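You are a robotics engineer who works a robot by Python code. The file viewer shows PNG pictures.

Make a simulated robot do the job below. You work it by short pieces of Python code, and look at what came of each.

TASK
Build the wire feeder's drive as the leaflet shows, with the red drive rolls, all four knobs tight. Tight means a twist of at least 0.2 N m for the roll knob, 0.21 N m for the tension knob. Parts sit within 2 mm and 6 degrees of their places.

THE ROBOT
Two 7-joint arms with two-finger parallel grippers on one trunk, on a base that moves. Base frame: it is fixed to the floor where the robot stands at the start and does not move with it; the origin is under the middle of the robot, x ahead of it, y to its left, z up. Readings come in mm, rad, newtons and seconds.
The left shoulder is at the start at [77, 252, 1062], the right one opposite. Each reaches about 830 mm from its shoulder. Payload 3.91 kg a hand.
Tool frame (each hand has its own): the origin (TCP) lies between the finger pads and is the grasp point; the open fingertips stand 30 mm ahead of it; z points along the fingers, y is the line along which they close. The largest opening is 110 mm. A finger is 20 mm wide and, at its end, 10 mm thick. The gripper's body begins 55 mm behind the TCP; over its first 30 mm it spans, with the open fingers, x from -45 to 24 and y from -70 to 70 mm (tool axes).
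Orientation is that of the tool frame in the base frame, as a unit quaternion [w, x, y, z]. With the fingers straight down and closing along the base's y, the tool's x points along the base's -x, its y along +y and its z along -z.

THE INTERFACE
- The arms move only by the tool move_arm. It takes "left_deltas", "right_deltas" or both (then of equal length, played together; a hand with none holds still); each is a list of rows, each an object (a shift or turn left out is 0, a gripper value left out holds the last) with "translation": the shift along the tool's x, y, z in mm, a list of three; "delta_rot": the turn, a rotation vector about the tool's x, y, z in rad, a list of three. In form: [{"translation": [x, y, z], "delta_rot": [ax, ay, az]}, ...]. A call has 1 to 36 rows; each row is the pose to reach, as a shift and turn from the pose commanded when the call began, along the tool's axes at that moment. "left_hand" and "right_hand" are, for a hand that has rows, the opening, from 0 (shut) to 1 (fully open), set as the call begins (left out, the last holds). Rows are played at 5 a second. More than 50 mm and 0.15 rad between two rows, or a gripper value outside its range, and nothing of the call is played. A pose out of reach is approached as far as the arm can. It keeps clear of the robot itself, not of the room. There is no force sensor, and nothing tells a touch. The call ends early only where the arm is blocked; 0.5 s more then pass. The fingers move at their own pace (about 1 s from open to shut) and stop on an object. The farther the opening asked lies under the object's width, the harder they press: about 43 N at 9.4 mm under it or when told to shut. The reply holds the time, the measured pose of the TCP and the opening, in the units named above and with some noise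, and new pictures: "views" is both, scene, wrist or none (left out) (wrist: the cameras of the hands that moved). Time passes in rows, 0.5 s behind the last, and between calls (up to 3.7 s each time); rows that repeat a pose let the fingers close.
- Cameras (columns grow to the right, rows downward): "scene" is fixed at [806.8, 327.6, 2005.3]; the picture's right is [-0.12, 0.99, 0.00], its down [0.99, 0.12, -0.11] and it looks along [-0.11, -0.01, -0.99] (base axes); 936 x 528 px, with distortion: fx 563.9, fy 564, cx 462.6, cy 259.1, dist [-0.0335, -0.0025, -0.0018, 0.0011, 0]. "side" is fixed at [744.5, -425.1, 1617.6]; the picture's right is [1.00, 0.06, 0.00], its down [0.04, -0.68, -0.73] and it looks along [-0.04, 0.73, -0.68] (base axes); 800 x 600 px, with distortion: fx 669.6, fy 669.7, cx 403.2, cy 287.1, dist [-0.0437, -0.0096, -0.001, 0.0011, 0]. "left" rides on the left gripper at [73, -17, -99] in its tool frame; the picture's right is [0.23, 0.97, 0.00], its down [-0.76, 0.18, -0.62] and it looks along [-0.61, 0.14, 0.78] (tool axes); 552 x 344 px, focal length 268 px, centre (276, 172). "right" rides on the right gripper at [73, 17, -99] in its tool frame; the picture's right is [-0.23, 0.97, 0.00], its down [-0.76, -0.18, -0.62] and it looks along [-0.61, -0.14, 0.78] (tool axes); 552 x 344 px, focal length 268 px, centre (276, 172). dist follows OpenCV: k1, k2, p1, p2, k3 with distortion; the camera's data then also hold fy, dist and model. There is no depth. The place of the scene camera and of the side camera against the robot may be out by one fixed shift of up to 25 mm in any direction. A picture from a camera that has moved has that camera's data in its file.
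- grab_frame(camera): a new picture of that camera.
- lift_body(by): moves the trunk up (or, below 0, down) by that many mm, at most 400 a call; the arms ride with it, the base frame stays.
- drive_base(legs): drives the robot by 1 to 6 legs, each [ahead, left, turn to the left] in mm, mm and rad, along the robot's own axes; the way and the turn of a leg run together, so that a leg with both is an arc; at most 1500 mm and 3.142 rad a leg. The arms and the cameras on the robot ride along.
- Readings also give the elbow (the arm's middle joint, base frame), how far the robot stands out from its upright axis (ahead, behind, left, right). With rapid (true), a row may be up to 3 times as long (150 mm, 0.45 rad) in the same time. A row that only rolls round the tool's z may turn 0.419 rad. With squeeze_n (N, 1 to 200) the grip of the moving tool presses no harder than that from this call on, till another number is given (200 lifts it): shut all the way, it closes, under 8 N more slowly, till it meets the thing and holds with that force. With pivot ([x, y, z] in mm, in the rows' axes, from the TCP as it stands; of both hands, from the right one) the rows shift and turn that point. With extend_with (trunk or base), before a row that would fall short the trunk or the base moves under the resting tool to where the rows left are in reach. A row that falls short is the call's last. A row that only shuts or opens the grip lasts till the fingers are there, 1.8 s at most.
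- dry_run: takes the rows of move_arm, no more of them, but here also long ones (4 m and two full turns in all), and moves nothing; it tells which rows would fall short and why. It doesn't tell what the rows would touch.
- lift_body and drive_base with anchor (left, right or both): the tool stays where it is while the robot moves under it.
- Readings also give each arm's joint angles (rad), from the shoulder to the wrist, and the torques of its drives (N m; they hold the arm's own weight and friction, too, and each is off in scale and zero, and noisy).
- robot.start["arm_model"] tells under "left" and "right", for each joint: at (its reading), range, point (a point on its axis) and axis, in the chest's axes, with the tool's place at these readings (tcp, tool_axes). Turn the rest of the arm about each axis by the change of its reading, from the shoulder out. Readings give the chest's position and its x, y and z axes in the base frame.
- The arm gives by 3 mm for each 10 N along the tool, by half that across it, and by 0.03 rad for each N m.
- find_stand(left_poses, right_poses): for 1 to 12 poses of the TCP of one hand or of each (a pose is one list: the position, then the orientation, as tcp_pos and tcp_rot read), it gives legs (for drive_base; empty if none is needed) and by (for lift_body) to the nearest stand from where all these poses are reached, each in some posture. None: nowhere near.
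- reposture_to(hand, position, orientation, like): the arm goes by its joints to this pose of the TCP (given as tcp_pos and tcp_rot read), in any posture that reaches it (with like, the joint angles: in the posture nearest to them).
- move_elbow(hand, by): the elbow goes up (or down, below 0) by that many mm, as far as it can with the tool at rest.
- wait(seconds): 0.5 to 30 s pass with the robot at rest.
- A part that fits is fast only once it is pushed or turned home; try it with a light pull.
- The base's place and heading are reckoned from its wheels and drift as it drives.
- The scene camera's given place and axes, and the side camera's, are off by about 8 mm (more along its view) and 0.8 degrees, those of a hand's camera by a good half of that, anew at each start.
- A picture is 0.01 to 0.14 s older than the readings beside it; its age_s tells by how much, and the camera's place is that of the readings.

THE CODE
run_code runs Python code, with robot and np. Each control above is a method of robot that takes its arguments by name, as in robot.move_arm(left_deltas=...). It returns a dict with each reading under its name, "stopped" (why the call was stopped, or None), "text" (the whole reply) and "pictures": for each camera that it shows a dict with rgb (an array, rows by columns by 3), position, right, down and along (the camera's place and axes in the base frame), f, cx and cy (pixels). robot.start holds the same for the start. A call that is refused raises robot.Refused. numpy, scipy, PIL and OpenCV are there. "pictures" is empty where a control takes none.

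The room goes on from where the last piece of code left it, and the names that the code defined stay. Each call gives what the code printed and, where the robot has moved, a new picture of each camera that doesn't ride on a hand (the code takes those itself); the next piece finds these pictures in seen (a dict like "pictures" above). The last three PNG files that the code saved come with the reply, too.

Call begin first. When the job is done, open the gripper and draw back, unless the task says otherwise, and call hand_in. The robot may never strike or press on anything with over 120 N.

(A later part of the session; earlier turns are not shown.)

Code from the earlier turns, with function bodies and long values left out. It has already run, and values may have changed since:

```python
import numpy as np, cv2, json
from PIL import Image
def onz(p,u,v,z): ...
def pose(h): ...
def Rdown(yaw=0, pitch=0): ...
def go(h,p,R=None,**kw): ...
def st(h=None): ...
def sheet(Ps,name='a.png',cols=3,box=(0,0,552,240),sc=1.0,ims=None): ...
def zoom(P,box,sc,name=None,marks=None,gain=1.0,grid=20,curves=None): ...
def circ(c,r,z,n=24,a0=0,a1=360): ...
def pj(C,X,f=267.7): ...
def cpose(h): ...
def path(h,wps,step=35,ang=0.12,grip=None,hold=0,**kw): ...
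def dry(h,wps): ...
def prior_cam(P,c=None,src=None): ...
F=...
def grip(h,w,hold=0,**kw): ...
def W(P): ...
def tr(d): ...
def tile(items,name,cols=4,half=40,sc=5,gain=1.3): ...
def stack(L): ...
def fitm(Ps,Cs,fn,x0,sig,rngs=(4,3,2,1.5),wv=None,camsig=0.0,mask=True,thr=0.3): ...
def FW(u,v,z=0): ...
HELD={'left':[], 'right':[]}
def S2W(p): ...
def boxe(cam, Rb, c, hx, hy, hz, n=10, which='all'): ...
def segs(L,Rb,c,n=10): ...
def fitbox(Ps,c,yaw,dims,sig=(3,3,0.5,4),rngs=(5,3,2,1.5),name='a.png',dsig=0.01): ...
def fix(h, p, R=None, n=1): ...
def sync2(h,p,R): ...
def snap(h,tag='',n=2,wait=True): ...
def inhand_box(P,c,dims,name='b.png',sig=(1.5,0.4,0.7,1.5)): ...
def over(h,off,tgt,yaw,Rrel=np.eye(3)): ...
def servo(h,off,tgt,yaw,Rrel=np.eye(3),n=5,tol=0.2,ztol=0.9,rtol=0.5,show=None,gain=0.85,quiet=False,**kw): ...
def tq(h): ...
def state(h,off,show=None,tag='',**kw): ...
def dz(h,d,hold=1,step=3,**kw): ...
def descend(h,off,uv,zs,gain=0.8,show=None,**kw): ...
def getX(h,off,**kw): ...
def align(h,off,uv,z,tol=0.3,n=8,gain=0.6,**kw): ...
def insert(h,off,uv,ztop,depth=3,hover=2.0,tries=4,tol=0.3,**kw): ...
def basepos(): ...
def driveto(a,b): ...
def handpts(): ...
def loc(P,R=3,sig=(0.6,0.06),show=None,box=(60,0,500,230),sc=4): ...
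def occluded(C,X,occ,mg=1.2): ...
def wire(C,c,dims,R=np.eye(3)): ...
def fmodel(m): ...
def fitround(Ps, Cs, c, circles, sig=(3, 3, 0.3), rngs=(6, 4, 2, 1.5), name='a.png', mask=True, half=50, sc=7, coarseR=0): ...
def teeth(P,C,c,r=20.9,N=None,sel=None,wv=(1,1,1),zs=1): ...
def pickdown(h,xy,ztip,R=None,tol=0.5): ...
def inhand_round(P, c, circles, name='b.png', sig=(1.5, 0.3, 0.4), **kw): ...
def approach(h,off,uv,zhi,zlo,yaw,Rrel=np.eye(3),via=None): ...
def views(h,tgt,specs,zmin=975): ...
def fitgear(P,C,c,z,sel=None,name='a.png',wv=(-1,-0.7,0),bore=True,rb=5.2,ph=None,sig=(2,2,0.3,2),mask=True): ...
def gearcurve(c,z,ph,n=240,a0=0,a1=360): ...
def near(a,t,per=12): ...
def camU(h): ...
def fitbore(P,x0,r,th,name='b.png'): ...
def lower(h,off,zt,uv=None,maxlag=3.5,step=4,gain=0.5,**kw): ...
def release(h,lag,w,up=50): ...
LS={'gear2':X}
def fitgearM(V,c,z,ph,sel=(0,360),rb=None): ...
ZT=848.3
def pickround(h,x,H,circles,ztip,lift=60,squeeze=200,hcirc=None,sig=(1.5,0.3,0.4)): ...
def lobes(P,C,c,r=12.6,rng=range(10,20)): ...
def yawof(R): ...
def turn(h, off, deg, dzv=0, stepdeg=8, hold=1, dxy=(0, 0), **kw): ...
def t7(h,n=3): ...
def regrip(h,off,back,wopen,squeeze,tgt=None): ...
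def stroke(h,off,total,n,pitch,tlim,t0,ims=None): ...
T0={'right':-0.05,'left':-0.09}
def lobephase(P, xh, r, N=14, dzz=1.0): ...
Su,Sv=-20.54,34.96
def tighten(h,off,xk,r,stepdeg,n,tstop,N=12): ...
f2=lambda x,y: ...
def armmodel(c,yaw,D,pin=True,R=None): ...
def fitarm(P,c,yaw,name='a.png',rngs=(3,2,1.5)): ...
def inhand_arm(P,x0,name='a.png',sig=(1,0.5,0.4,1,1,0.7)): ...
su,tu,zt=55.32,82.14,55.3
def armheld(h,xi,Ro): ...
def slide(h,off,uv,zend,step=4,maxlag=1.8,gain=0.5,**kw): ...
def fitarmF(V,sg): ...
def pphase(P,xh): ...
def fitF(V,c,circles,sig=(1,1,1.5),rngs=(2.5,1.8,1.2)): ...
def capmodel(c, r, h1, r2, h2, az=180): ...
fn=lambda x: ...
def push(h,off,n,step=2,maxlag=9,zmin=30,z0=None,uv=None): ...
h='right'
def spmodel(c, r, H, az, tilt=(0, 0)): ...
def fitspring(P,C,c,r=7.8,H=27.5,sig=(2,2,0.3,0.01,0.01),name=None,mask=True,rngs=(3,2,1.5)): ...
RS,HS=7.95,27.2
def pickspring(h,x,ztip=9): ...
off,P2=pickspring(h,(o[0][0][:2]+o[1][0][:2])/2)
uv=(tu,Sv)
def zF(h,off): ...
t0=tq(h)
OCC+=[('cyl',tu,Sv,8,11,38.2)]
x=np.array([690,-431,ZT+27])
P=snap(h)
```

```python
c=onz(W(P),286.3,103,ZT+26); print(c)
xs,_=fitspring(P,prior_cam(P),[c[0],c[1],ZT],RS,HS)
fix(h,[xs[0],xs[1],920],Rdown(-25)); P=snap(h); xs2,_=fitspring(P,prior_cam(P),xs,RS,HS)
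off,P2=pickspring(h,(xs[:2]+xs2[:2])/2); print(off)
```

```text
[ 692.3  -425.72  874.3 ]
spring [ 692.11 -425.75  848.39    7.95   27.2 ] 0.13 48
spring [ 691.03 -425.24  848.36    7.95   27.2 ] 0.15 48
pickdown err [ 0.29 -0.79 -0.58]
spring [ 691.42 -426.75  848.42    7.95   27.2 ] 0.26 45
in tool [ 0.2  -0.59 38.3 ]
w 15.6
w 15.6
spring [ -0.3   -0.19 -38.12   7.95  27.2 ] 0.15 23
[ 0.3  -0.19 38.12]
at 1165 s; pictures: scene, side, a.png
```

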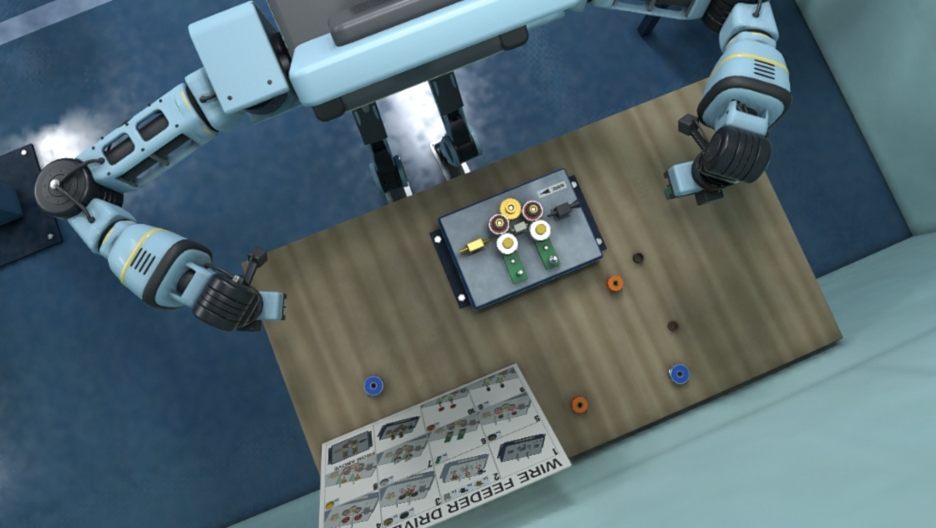

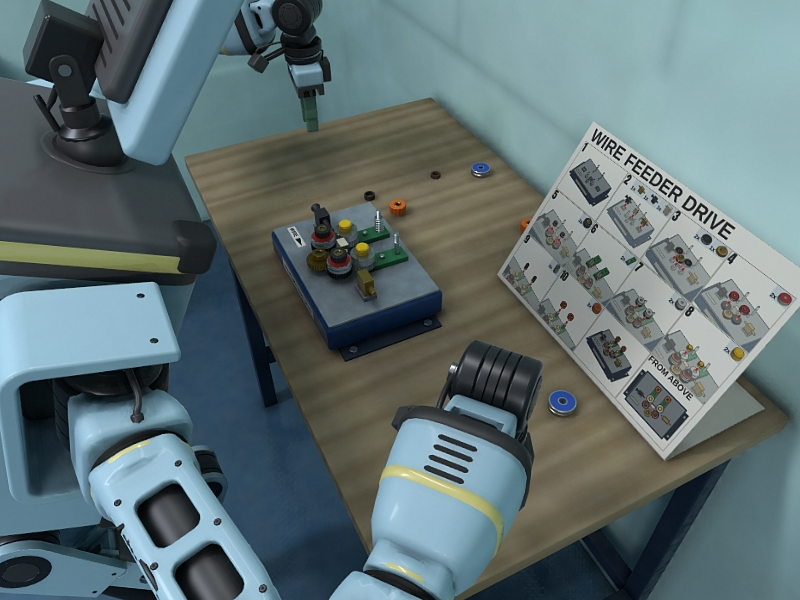

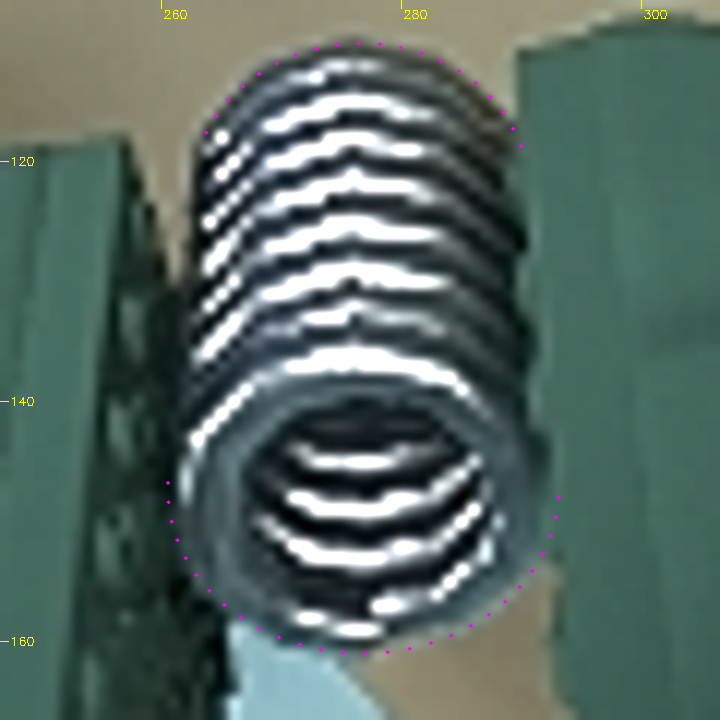

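```python
uv=(tu,-Sv)
approach(h,off,uv,zt+22,zt+5,0)
ok,P,X=insert(h,off,uv,zt,depth=4,hover=2.5,tol=0.5,show='b.png',sc=3); print(ok)
im0=zoom(P,(230,70,330,190),6,gain=1.6)
if ok:
    ok,P,X,lag=slide(h,off,uv,40,step=4,maxlag=2.0); print(ok)
Image.fromarray(np.hstack([im0,zoom(P,(230,70,330,190),6,gain=1.6)])).save('a.png')
```

```text
servo 0 err [-0.24  1.79 -0.84] rot [ 0.17 -0.25  0.38] (0.43, 79)
  servo 1 err [-0.93 -0.17  0.24] rot [ 0.37  0.21 -0.19] (0.49, 80)
  aligned 8 [ 81.61 -35.35  58.28] err [ 0.53  0.39 -0.48] (0.34, 64)
  try 0 [ 81.44 -35.35  51.79] lag 0.49 tq [28.64 -0.26  9.19 -0.47 -0.16 -0.22 -0.05]
True
  z [ 81.71 -35.2   47.85] lag 0.1 tq [28.28 -0.23  9.34 -0.44 -0.19 -0.18 -0.1 ] w 15.6 (0.4, 62)
  z [ 83.2  -35.14  43.64] lag -0.1 tq [28.5  -0.87  9.21 -0.24 -0.13 -0.24 -0.04] w 15.6 (0.44, 64)
  z [ 82.14 -34.39  39.52] lag -0.5 tq [28.1   0.13  8.9  -0.3  -0.15 -0.22 -0.1 ] w 15.6 (0.4, 63)
True
at 1178 s; pictures: scene, side, b.png, a.png
```

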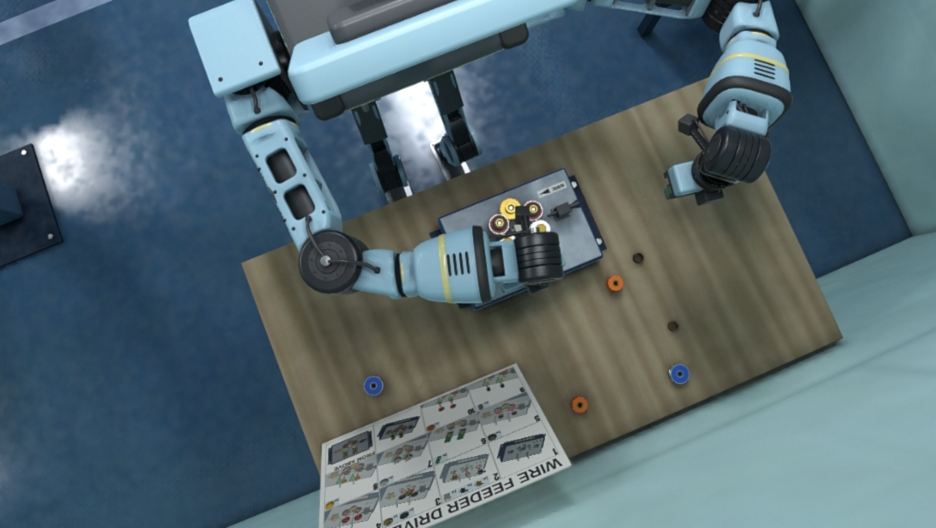

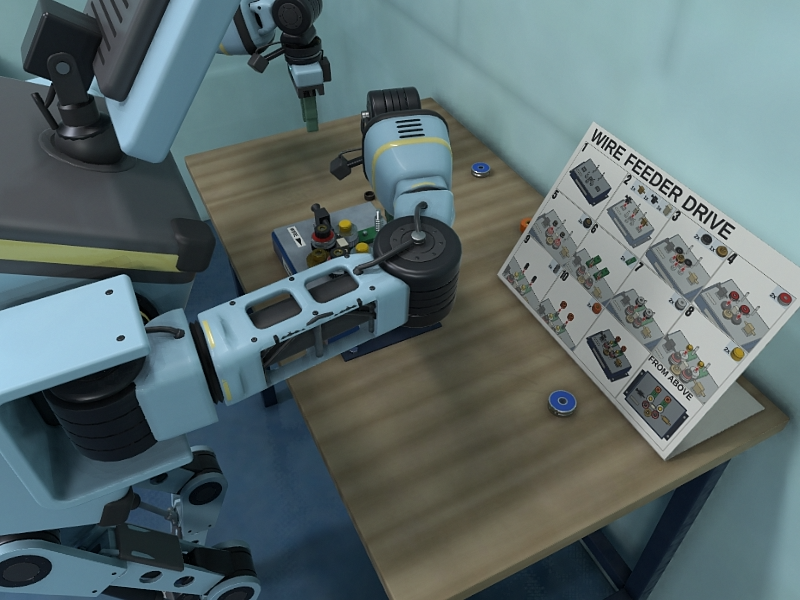

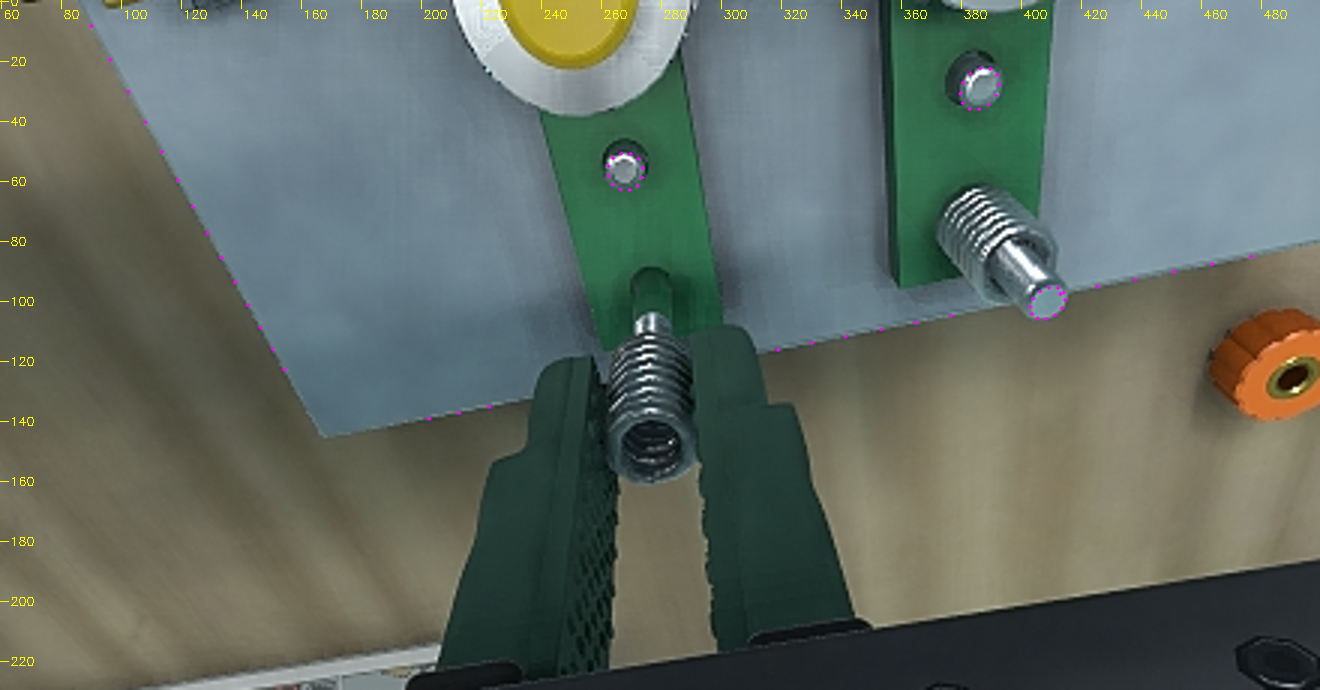

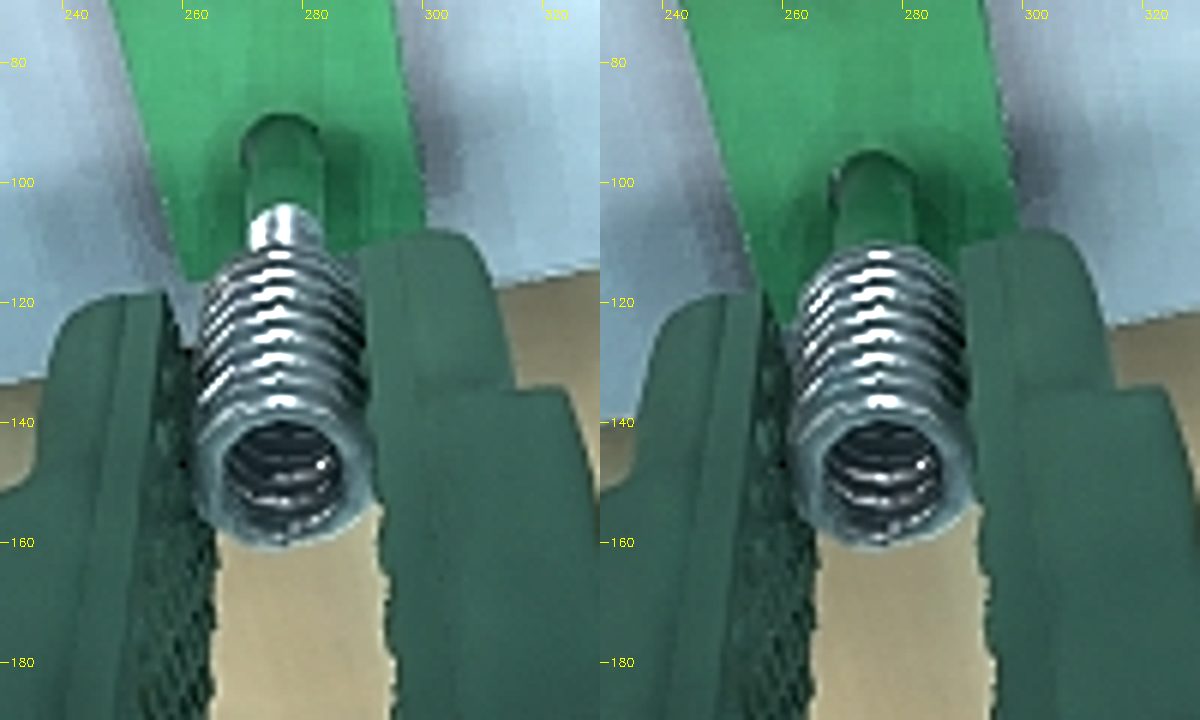

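```python
ok,P,X,lag=slide(h,off,uv,14.5,step=5,maxlag=2.6); print(ok)
t0=tq(h); touched=False
if ok:
    for i in range(5):
        dz(h,-1.5); z=zF(h,off); P,X=getX(h,off); print(z,X,tq(h))
        if t0[0]-tq(h)[0]>1.8: touched=True; break
zoom(P,(220,60,340,190),6,'a.png',gain=1.6)
if touched and z<12.5:
    release(h,1.3,26,up=75); OCC+=[('cyl',tu,-Sv,8,11,38.2)]
    V=views(h,(82,0,30),[(0,10,215),(-90,10,215),(-180,10,215)])
    sheet(V,'b.png',cols=2,box=(76,0,476,240),sc=2); print([P['id'] for P in V],[P['fit'][1:] for P in V])
```

```text
z [ 82.45 -34.56  33.  ] lag -1.5 tq [29.05  0.21  9.64 -0.16 -0.12 -0.18 -0.06] w 15.6 (0.4, 60)
  z [ 82.26 -35.27  27.97] lag -1.5 tq [28.82 -0.74  9.66 -0.48 -0.11 -0.11 -0.08] w 15.6 (0.46, 63)
  z [ 81.63 -35.62  24.93] lag 0.4 tq [27.82  0.    9.16  0.17  0.15  0.03 -0.05] w 15.6 (0.43, 73)
  z [ 82.06 -34.9   18.34] lag -1.2 tq [28.34 -0.03  9.77 -0.08  0.1  -0.27 -0.09] w 15.6 (0.51, 72)
  z [ 82.1  -34.56  13.27] lag -1.2 tq [27.72 -1.22  9.36  0.58  0.18 -0.39 -0.03] w 15.6 (0.51, 71)
True
14.142709849218022 [ 81.69 -34.59  13.3 ] [27.9  -0.69  9.67 -0.02  0.12 -0.2  -0.06]
11.198538408401646 [ 81.69 -34.66  11.08] [28.83 -0.41  9.29  0.13 -0.04 -0.13 -0.02]
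11.077694556350707 [ 81.73 -34.56  10.97] [26.77 -0.33  8.63 -0.28  0.05 -0.13 -0.09]
11.085665111460003 [ 81.73 -34.57  10.94] [24.2  -0.36  7.11 -0.04  0.08 -0.2  -0.08]
skip -90 10 999.7970108999019 right hand would fall short: row 4 (row 4: the arm would meet the robot's body; short by 5.0 mm and 0.262 rad; no clear posture reaches the last pose from here; it does with the base 100.0 mm ahead and 0.0 to the left; it does with the tool turned by [0.227, 0.122, 0.0] rad about the base axes; with extend_with the robot looks for a place from which the rows are in reach)
skip -180 10 999.7970108999019 right hand would fall short: row 8 (row 8: the arm would meet the robot's body; short by 5.0 mm and 5.219 rad; another posture of the arm reaches the last pose; with extend_with the robot looks for a place from which the rows are in reach)
[738] [(0.37, 80)]
at 1189 s; pictures: scene, side, a.png, b.png
```

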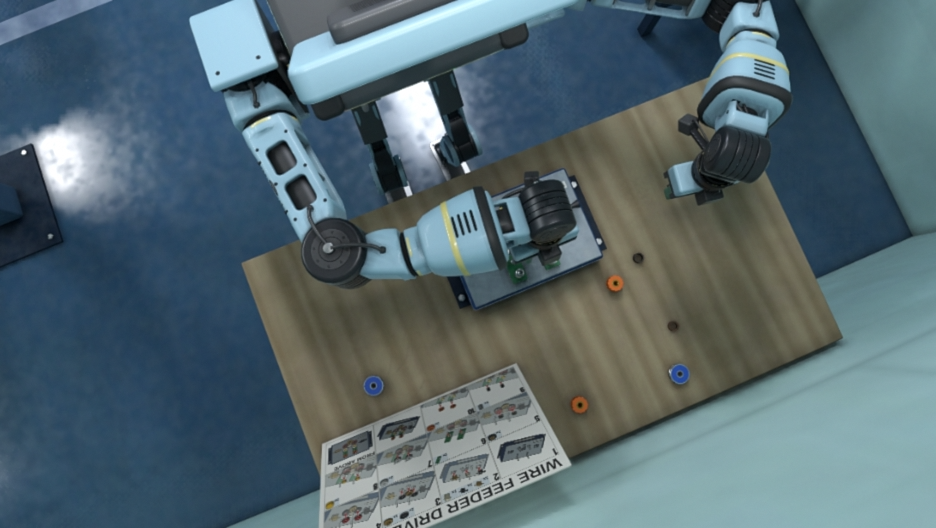

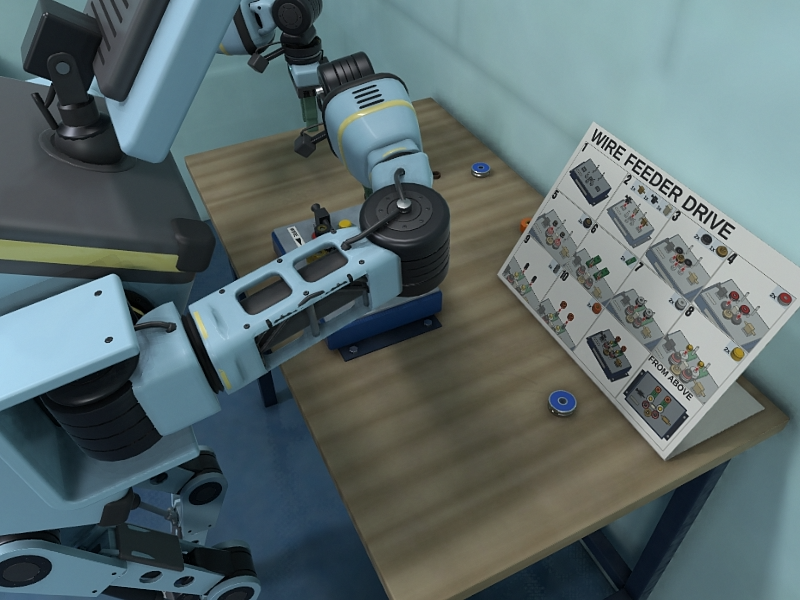

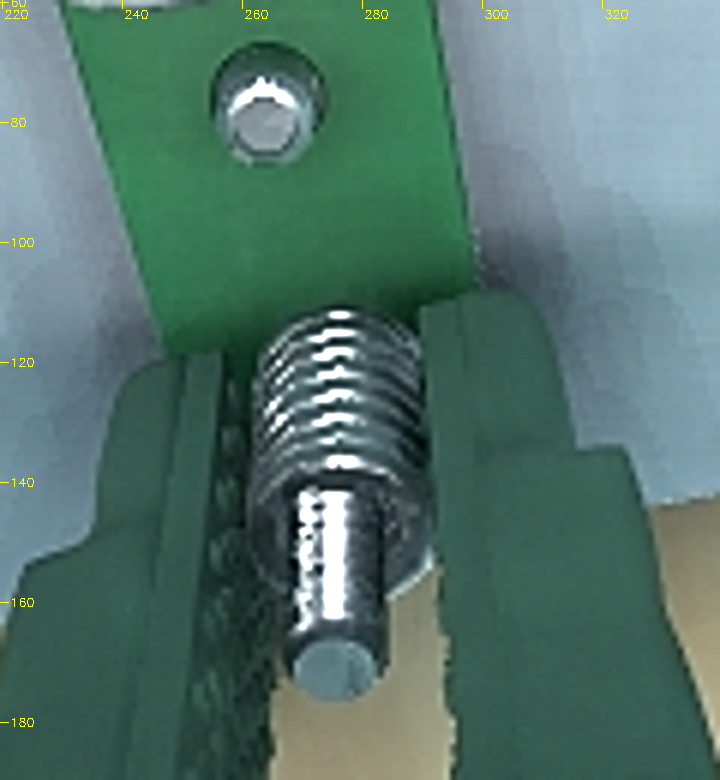

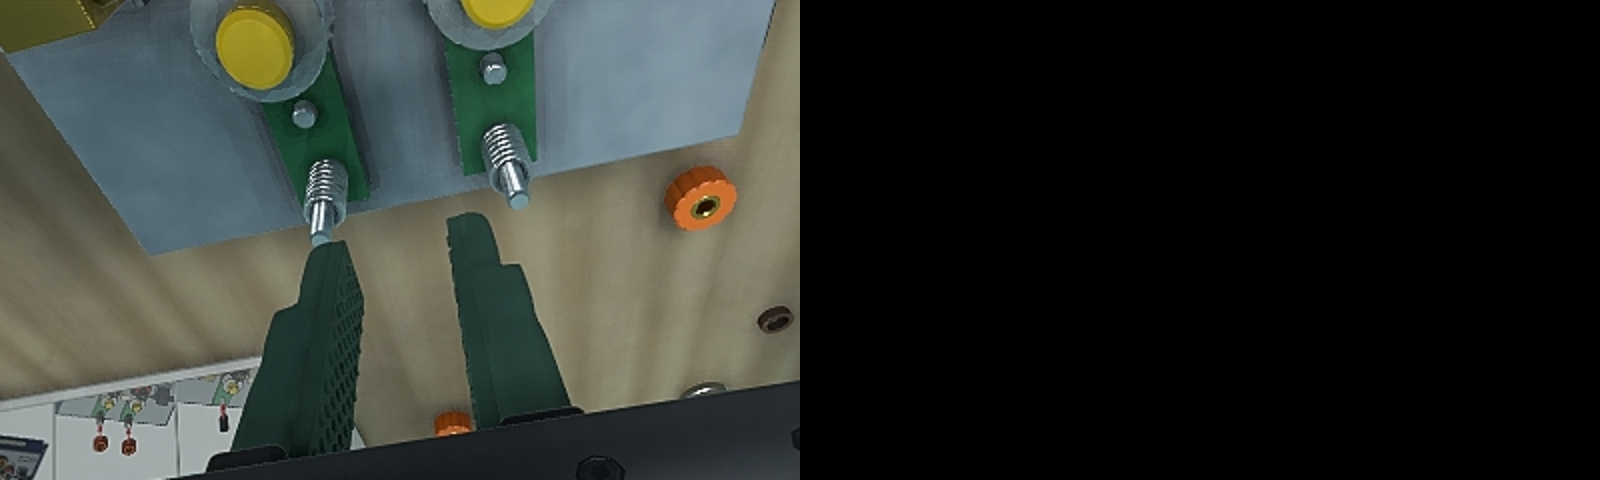

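```python
path('right',[([800,-100,1040],Rdown(0)),([700,-300,1040],Rdown(0))],step=45)
h='left'; x=LS['ten1']+[0,-3,0]; R=Rdown(0)
grip(h,50); Ps=[]
for yw,z in((-70,945),(50,945),(0,922)):
    fix(h,[x[0],x[1],z],Rdown(yw)) if Ps else (go(h,[x[0],x[1],1020],Rdown(yw)),fix(h,[x[0],x[1],z],Rdown(yw)))
    Ps.append(snap(h))
    if yw==-70: go(h,[x[0],x[1],960])
tile([(P,x-[0,0,5],dict(curves=[pj(prior_cam(P),circ(x,7.6,x[2],40)[0])])) for P in Ps],'a.png',cols=3,half=40,sc=7,gain=1.1)
```

```text
at 1205 s; pictures: scene, side, a.png
```

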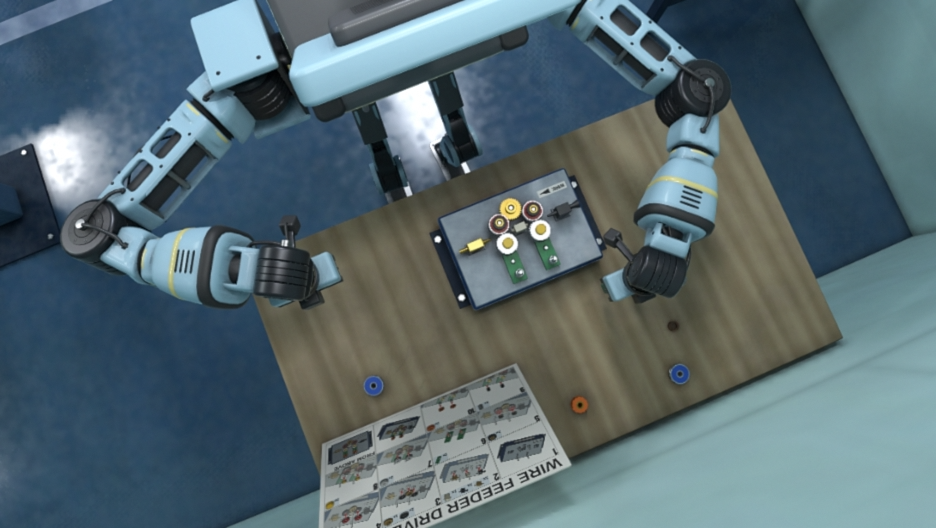

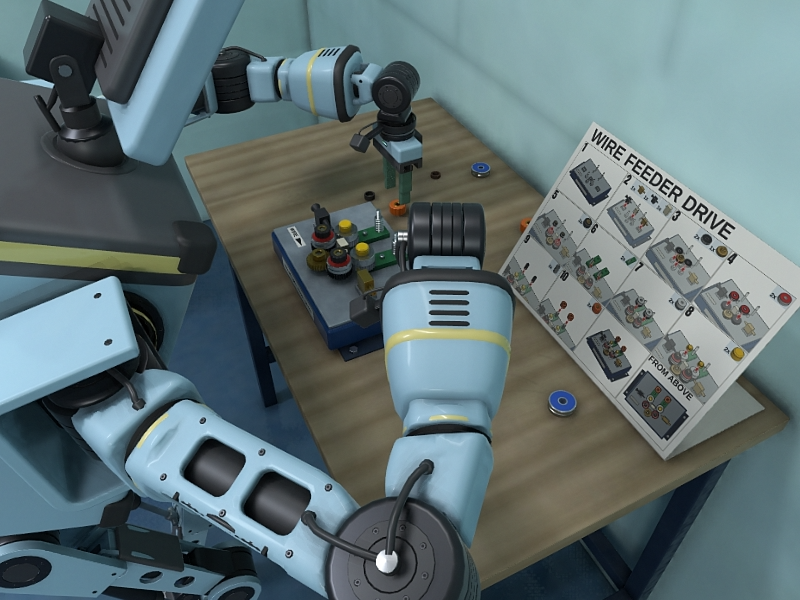

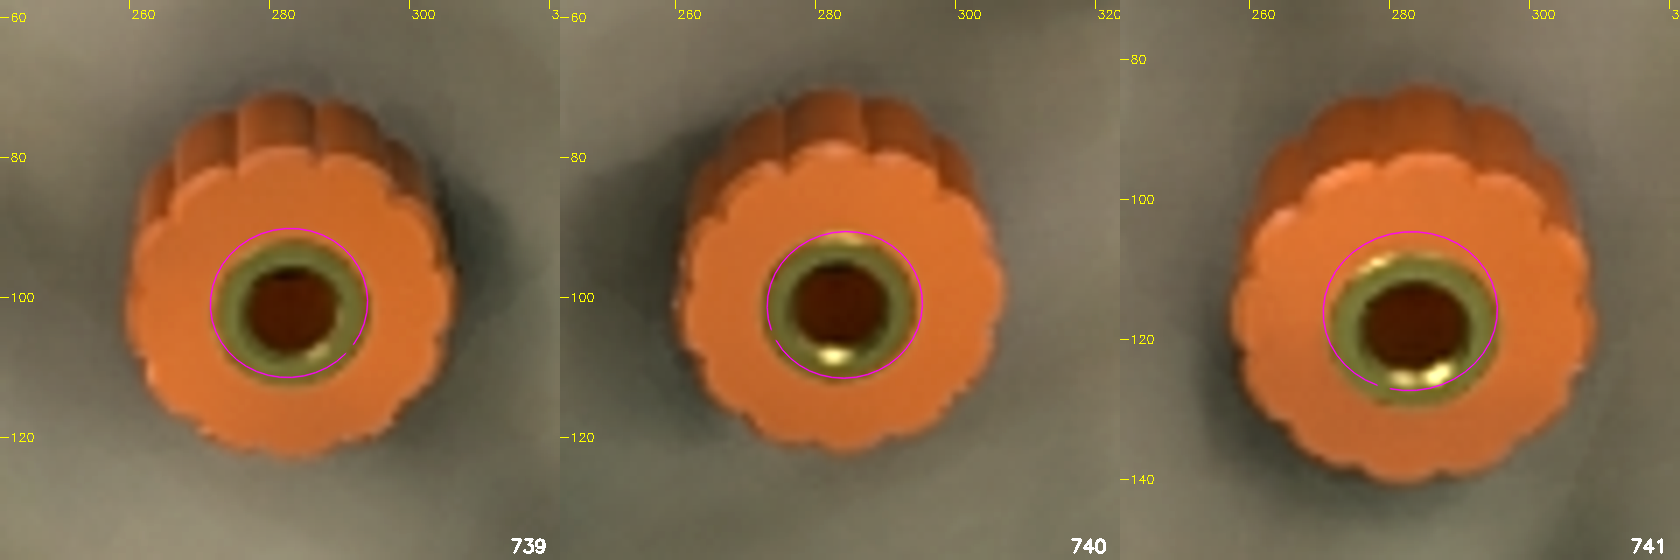

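```python
out=[]
for P in Ps:
    C=prior_cam(P); az=np.degrees(np.arctan2(C[0][1]-x[1],C[0][0]-x[0]))
    fn=lambda y:stack([circ(y[:2],y[3],ZT+y[2]+y[5],32),circ(y[:2],y[4],ZT+0.3,36,az-60,az+60),circ(y[:2],y[4],ZT+y[2]-0.3,48,az+90,az+270)])
    wv=np.vstack([np.tile([-0.85,0.5,0],(32,1)),np.tile([0.6,-0.3,-0.75],(84,1))])
    y,e,n=fitm([P],[C],fn,[x[0]+1,x[1],19.5,7.3,15.7,0.2],[2,2,2,1,1,0.3],rngs=(3,2,1.5),wv=wv); print(y,e,n)
    m=pj(C,np.array([[y[0],y[1],ZT+14]]))[0]; out.append(zoom(P,(m[0]-38,m[1]-38,m[0]+38,m[1]+38),7,marks=pj(C,fn(y)[0]))[:525,:525])
Image.fromarray(np.hstack(out)).save('a.png'); xt=y.copy()
```

```text
[910.72 218.02  16.72   7.53  15.98   0.11] 0.19 115
[910.34 221.07  16.77   7.53  16.12   0.07] 0.19 114
[912.5  220.92  16.57   7.54  16.23   0.03] 0.23 114
at 1205 s; pictures: a.png
```

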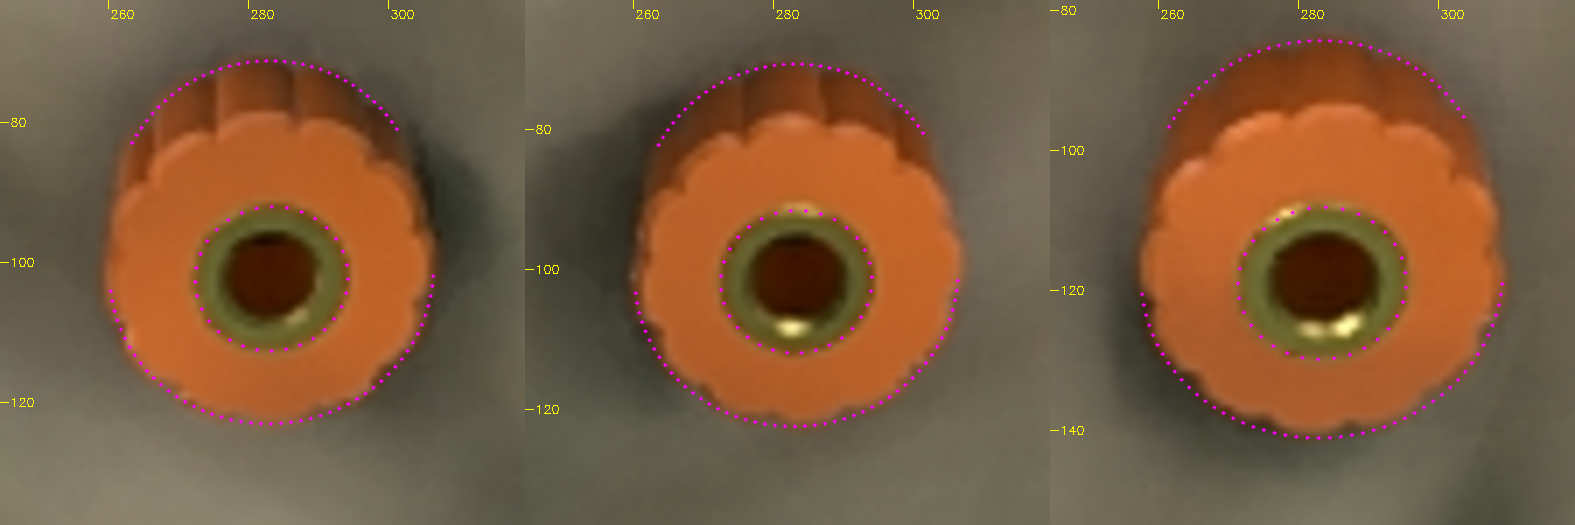

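```python
TN=[(7.53,0,(-0.85,0.5,0))]
y=fitround(Ps,[prior_cam(P) for P in Ps],[910.5,220,ZT+18],TN,sig=(3,3,5),rngs=(4,3,2,1.5),name=None); print(y[2]-ZT)
S=robot.grab_frame(camera='side')['pictures']['side']
zoom(S['rgb'],(375,185,425,225),16,'a.png',gain=1.4);
```

```text
round [909.62 219.48 869.02] 0.27 77
20.723067235259236
at 1205 s; pictures: a.png
```

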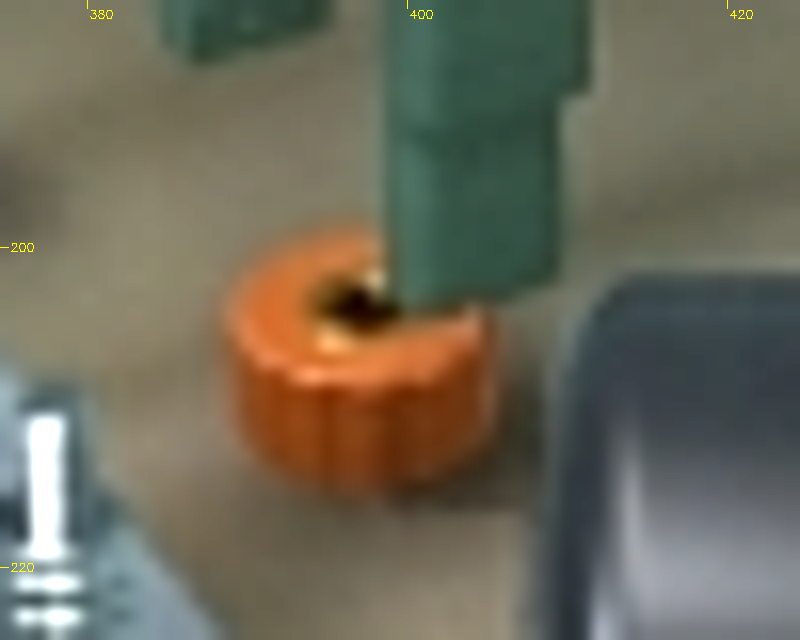

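```python
HT=20.2; TN=[(7.4,0,(-0.85,0.5,0))]
xk=fitround(Ps[-1:],[prior_cam(Ps[-1])],[910,220,ZT+HT],TN,name=None)
xh,P2=pickround(h,xk,HT,TN,8.0,squeeze=25,lift=100); off=xh+[0,0,HT]; xth=xh.copy(); print(off)
HELD[h]=[('tcyl',xh[0],0,16.3,xh[2],xh[2]+HT)]
S=robot.grab_frame(camera='side')['pictures']['side']
zoom(S['rgb'],(360,120,440,200),10,'a.png',gain=1.4);
```

```text
round [910.57 220.47 868.49] 0.07 29
pickdown err [ 0.54  0.9  -0.04]
round [910.36 220.91 868.53] 0.18 29
in tool [ 0.69 -0.41 17.74]
w 30.7 [911.14 221.43 886.36]
w 30.7
round [ 0.69  0.2  17.66] 0.29 29
ztop 17.811385434104
[ 0.69  0.2  37.86]
at 1211 s; pictures: scene, side, b.png, a.png
```

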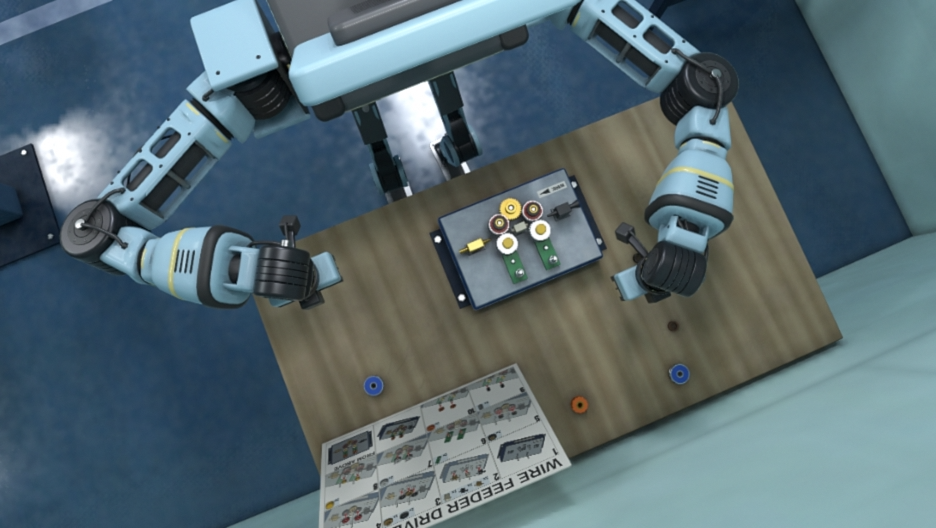

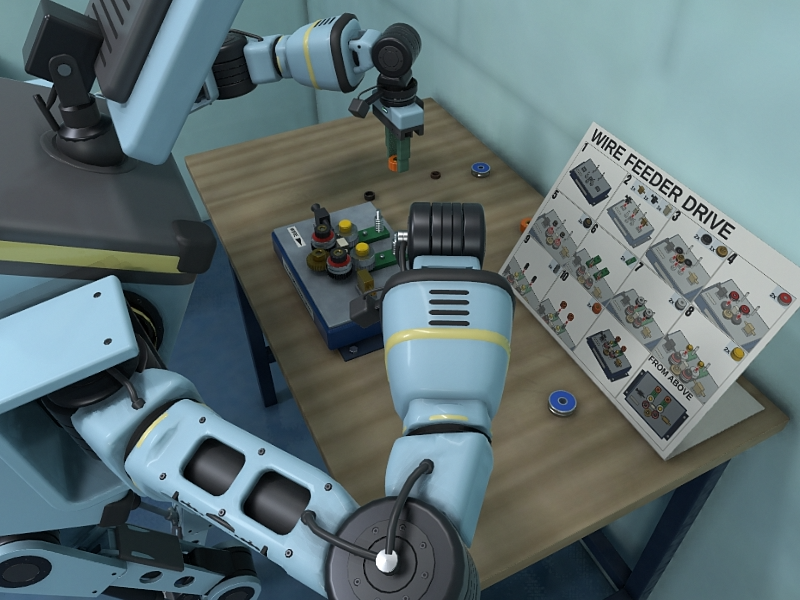

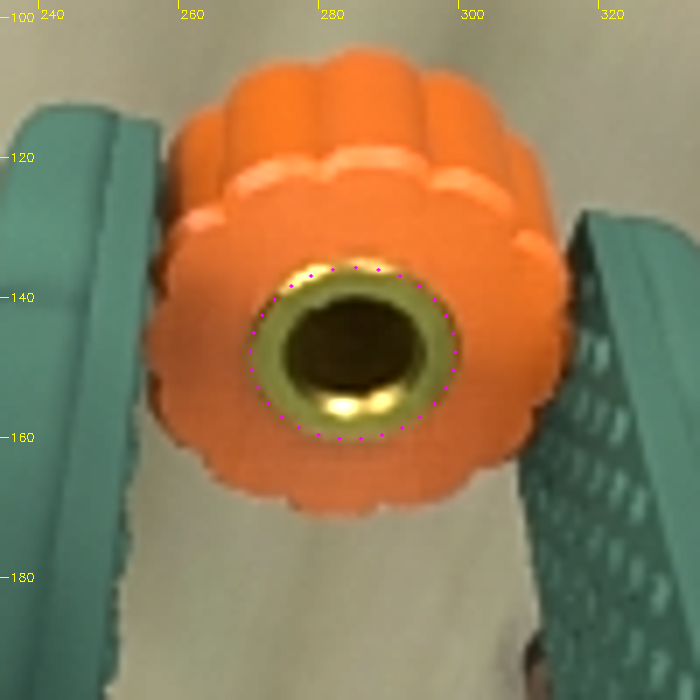

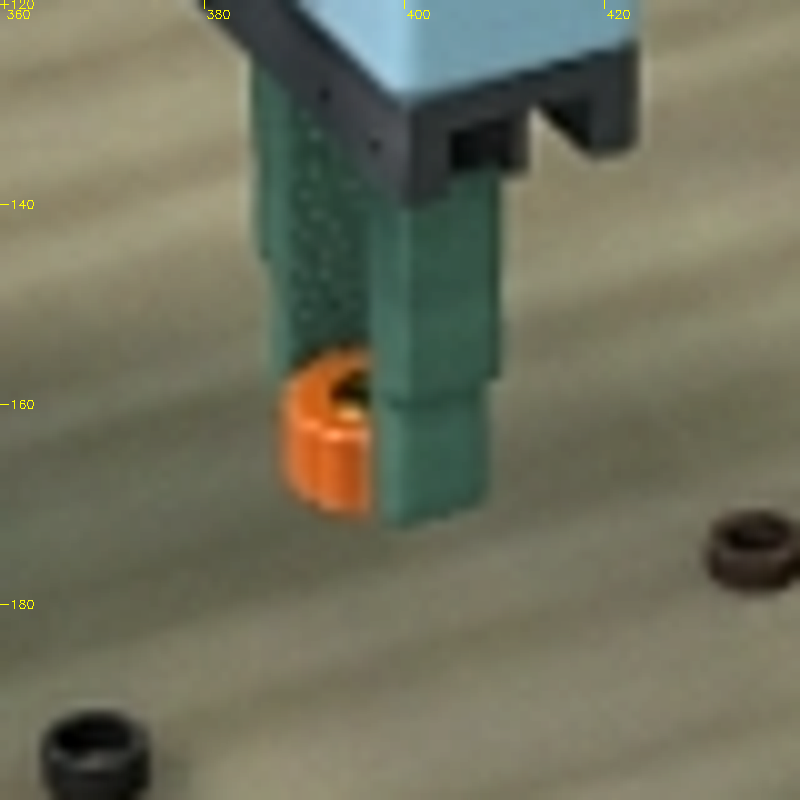

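```python
uv=(tu,Sv); p=FW(tu,Sv,85)
print(dry(h,[([p[0],p[1],1030],Rdown(45)),(p,Rdown(90))]+[(p,Rdown(y)) for y in np.linspace(90,-170,12)]))
approach(h,off,uv,zt+22,zt+5,85); st(h)
ok,P,X=insert(h,off,uv,zt,depth=4,hover=2.5,tol=0.45,show='b.png',sc=3); print(ok)
if ok:
    P,X,lag=lower(h,off,40,uv,maxlag=2.5,step=3)
x2=inhand_round(P,xth,TN,rngs=(2,1.5,1.2),name='a.png')
```

```text
every row is in reach
  servo 0 err [-0.68  0.49  0.76] rot [ 0.05  0.15 -0.31] (0.25, 86)
  servo 1 err [0.21 0.07 0.72] rot [0.06 0.18 0.19] (0.28, 86)
left [ 817.42  109.72 1003.6 ] ypr [84.07  0.03 -0.16] w 30.7 q [ 2.01  0.52 -1.36  1.7   1.57 -1.76  2.66] elb [ 676.67  380.75 1132.1 ]
base [305.31 -10.75] 0.494 chest [ 352.29  -10.1  1143.7 ]
  aligned 2 [81.89 35.04 57.44] err [ 0.25 -0.08  0.36] (0.19, 67)
  try 0 [82.52 35.45 51.69] lag 0.39 tq [16.76 -0.33  8.42  0.31 -0.05  0.22 -0.2 ]
True
  z [81.94 35.24 49.23] lag 0.6 tq [16.66 -0.45  8.57  1.21  0.04  0.12 -0.05] w 30.7 (0.19, 59)
  z [82.04 35.22 46.64] lag 1.0 tq [16.6   0.03  8.4   0.83  0.06  0.06 -0.12] w 30.7 (0.18, 60)
  z [81.89 35.7  43.23] lag 0.6 tq [17.27 -1.44  7.69  0.9   0.02  0.21 -0.02] w 30.7 (0.22, 59)
  z [81.87 35.74 43.33] lag 3.7 tq [14.01 -1.83  6.57  0.96  0.    0.82 -0.11] w 30.7 (0.18, 58)
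round [ 0.8   0.19 17.73] 0.11 28
at 1222 s; pictures: scene, side, b.png, a.png
```

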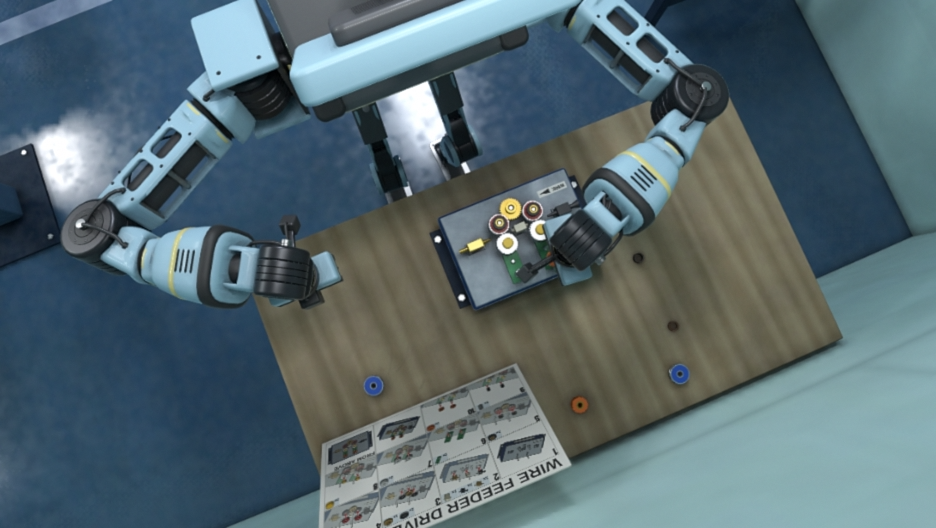

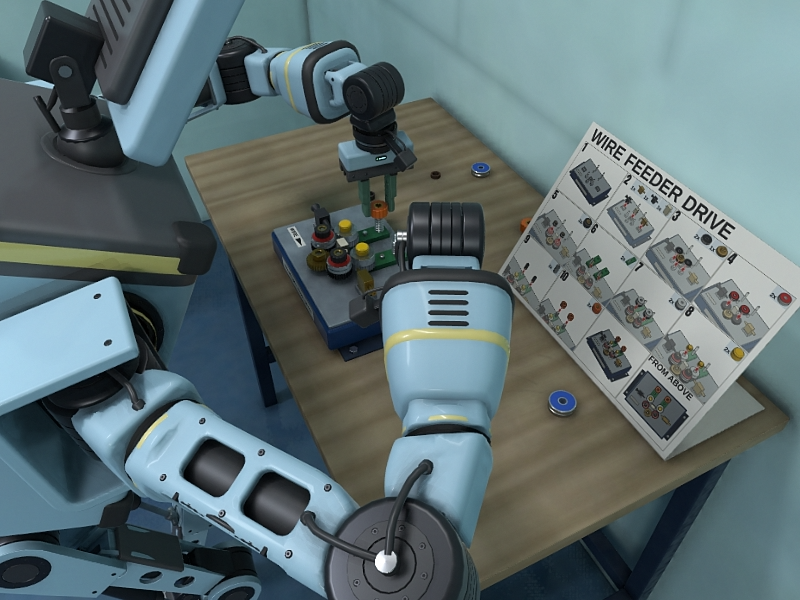

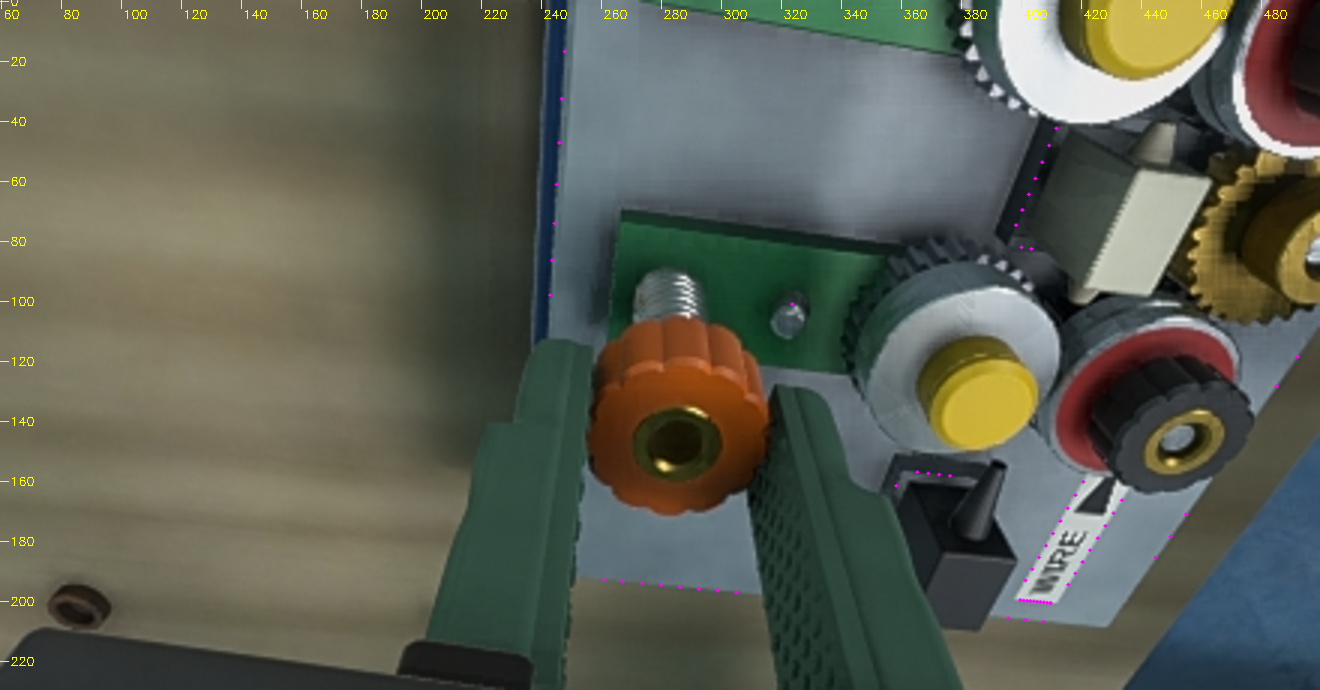

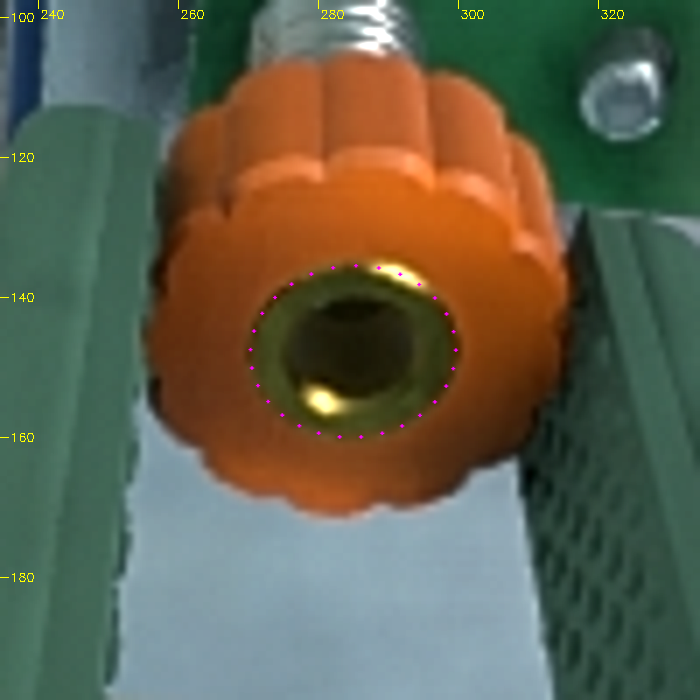

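```python
ims=[]
hit,deg,X=stroke(h,off,300,5,1.25,0.25,T0[h],ims); print(hit,deg)
P,X=state(h,off); print(zF(h,off))
dz(h,5); P,X=state(h,off,tag='pull'); print(zF(h,off)); ims.append(zoom(P,(236,90,326,175),3,gain=2,grid=0))
sheet(None,'a.png',cols=3,box=(0,0,270,255),ims=ims); st(h)
```

```text
yaw 24 [82.43 35.02 43.26] t7 -0.06 w 30.6
   yaw -36 [82.12 34.96 43.37] t7 0.03 w 30.6
   yaw -96 [81.96 34.9  43.04] t7 -0.06 w 30.6
   yaw -156 [81.86 35.05 43.  ] t7 -0.09 w 30.6
   yaw 144 [81.89 35.22 42.63] t7 -0.04 w 30.6
False 300
 at [81.89 35.22 42.63] cmd [81.6  35.29 38.38] ypr [144.91   0.08   0.23] w 30.6 tq [14.03 -1.23  6.78  0.14 -0.26  0.66 -0.13] (0.36, 70)
42.278529846022366
pull at [81.99 35.26 42.72] cmd [81.6  35.29 43.38] ypr [144.77   0.06   0.27] w 30.6 tq [18.34 -0.6   9.48  0.77 -0.29  0.34 -0.15] (0.44, 75)
42.30188823633762
left [817.72 110.47 982.4 ] ypr [144.07   0.14   0.34] w 30.6 q [ 2.02  0.53 -1.41  1.71  1.57 -1.71 -2.58] elb [ 677.84  384.1  1125.6 ]
base [305.31 -10.75] 0.494 chest [ 354.25   -9.24 1141.4 ]
at 1232 s; pictures: scene, side, a.png
```

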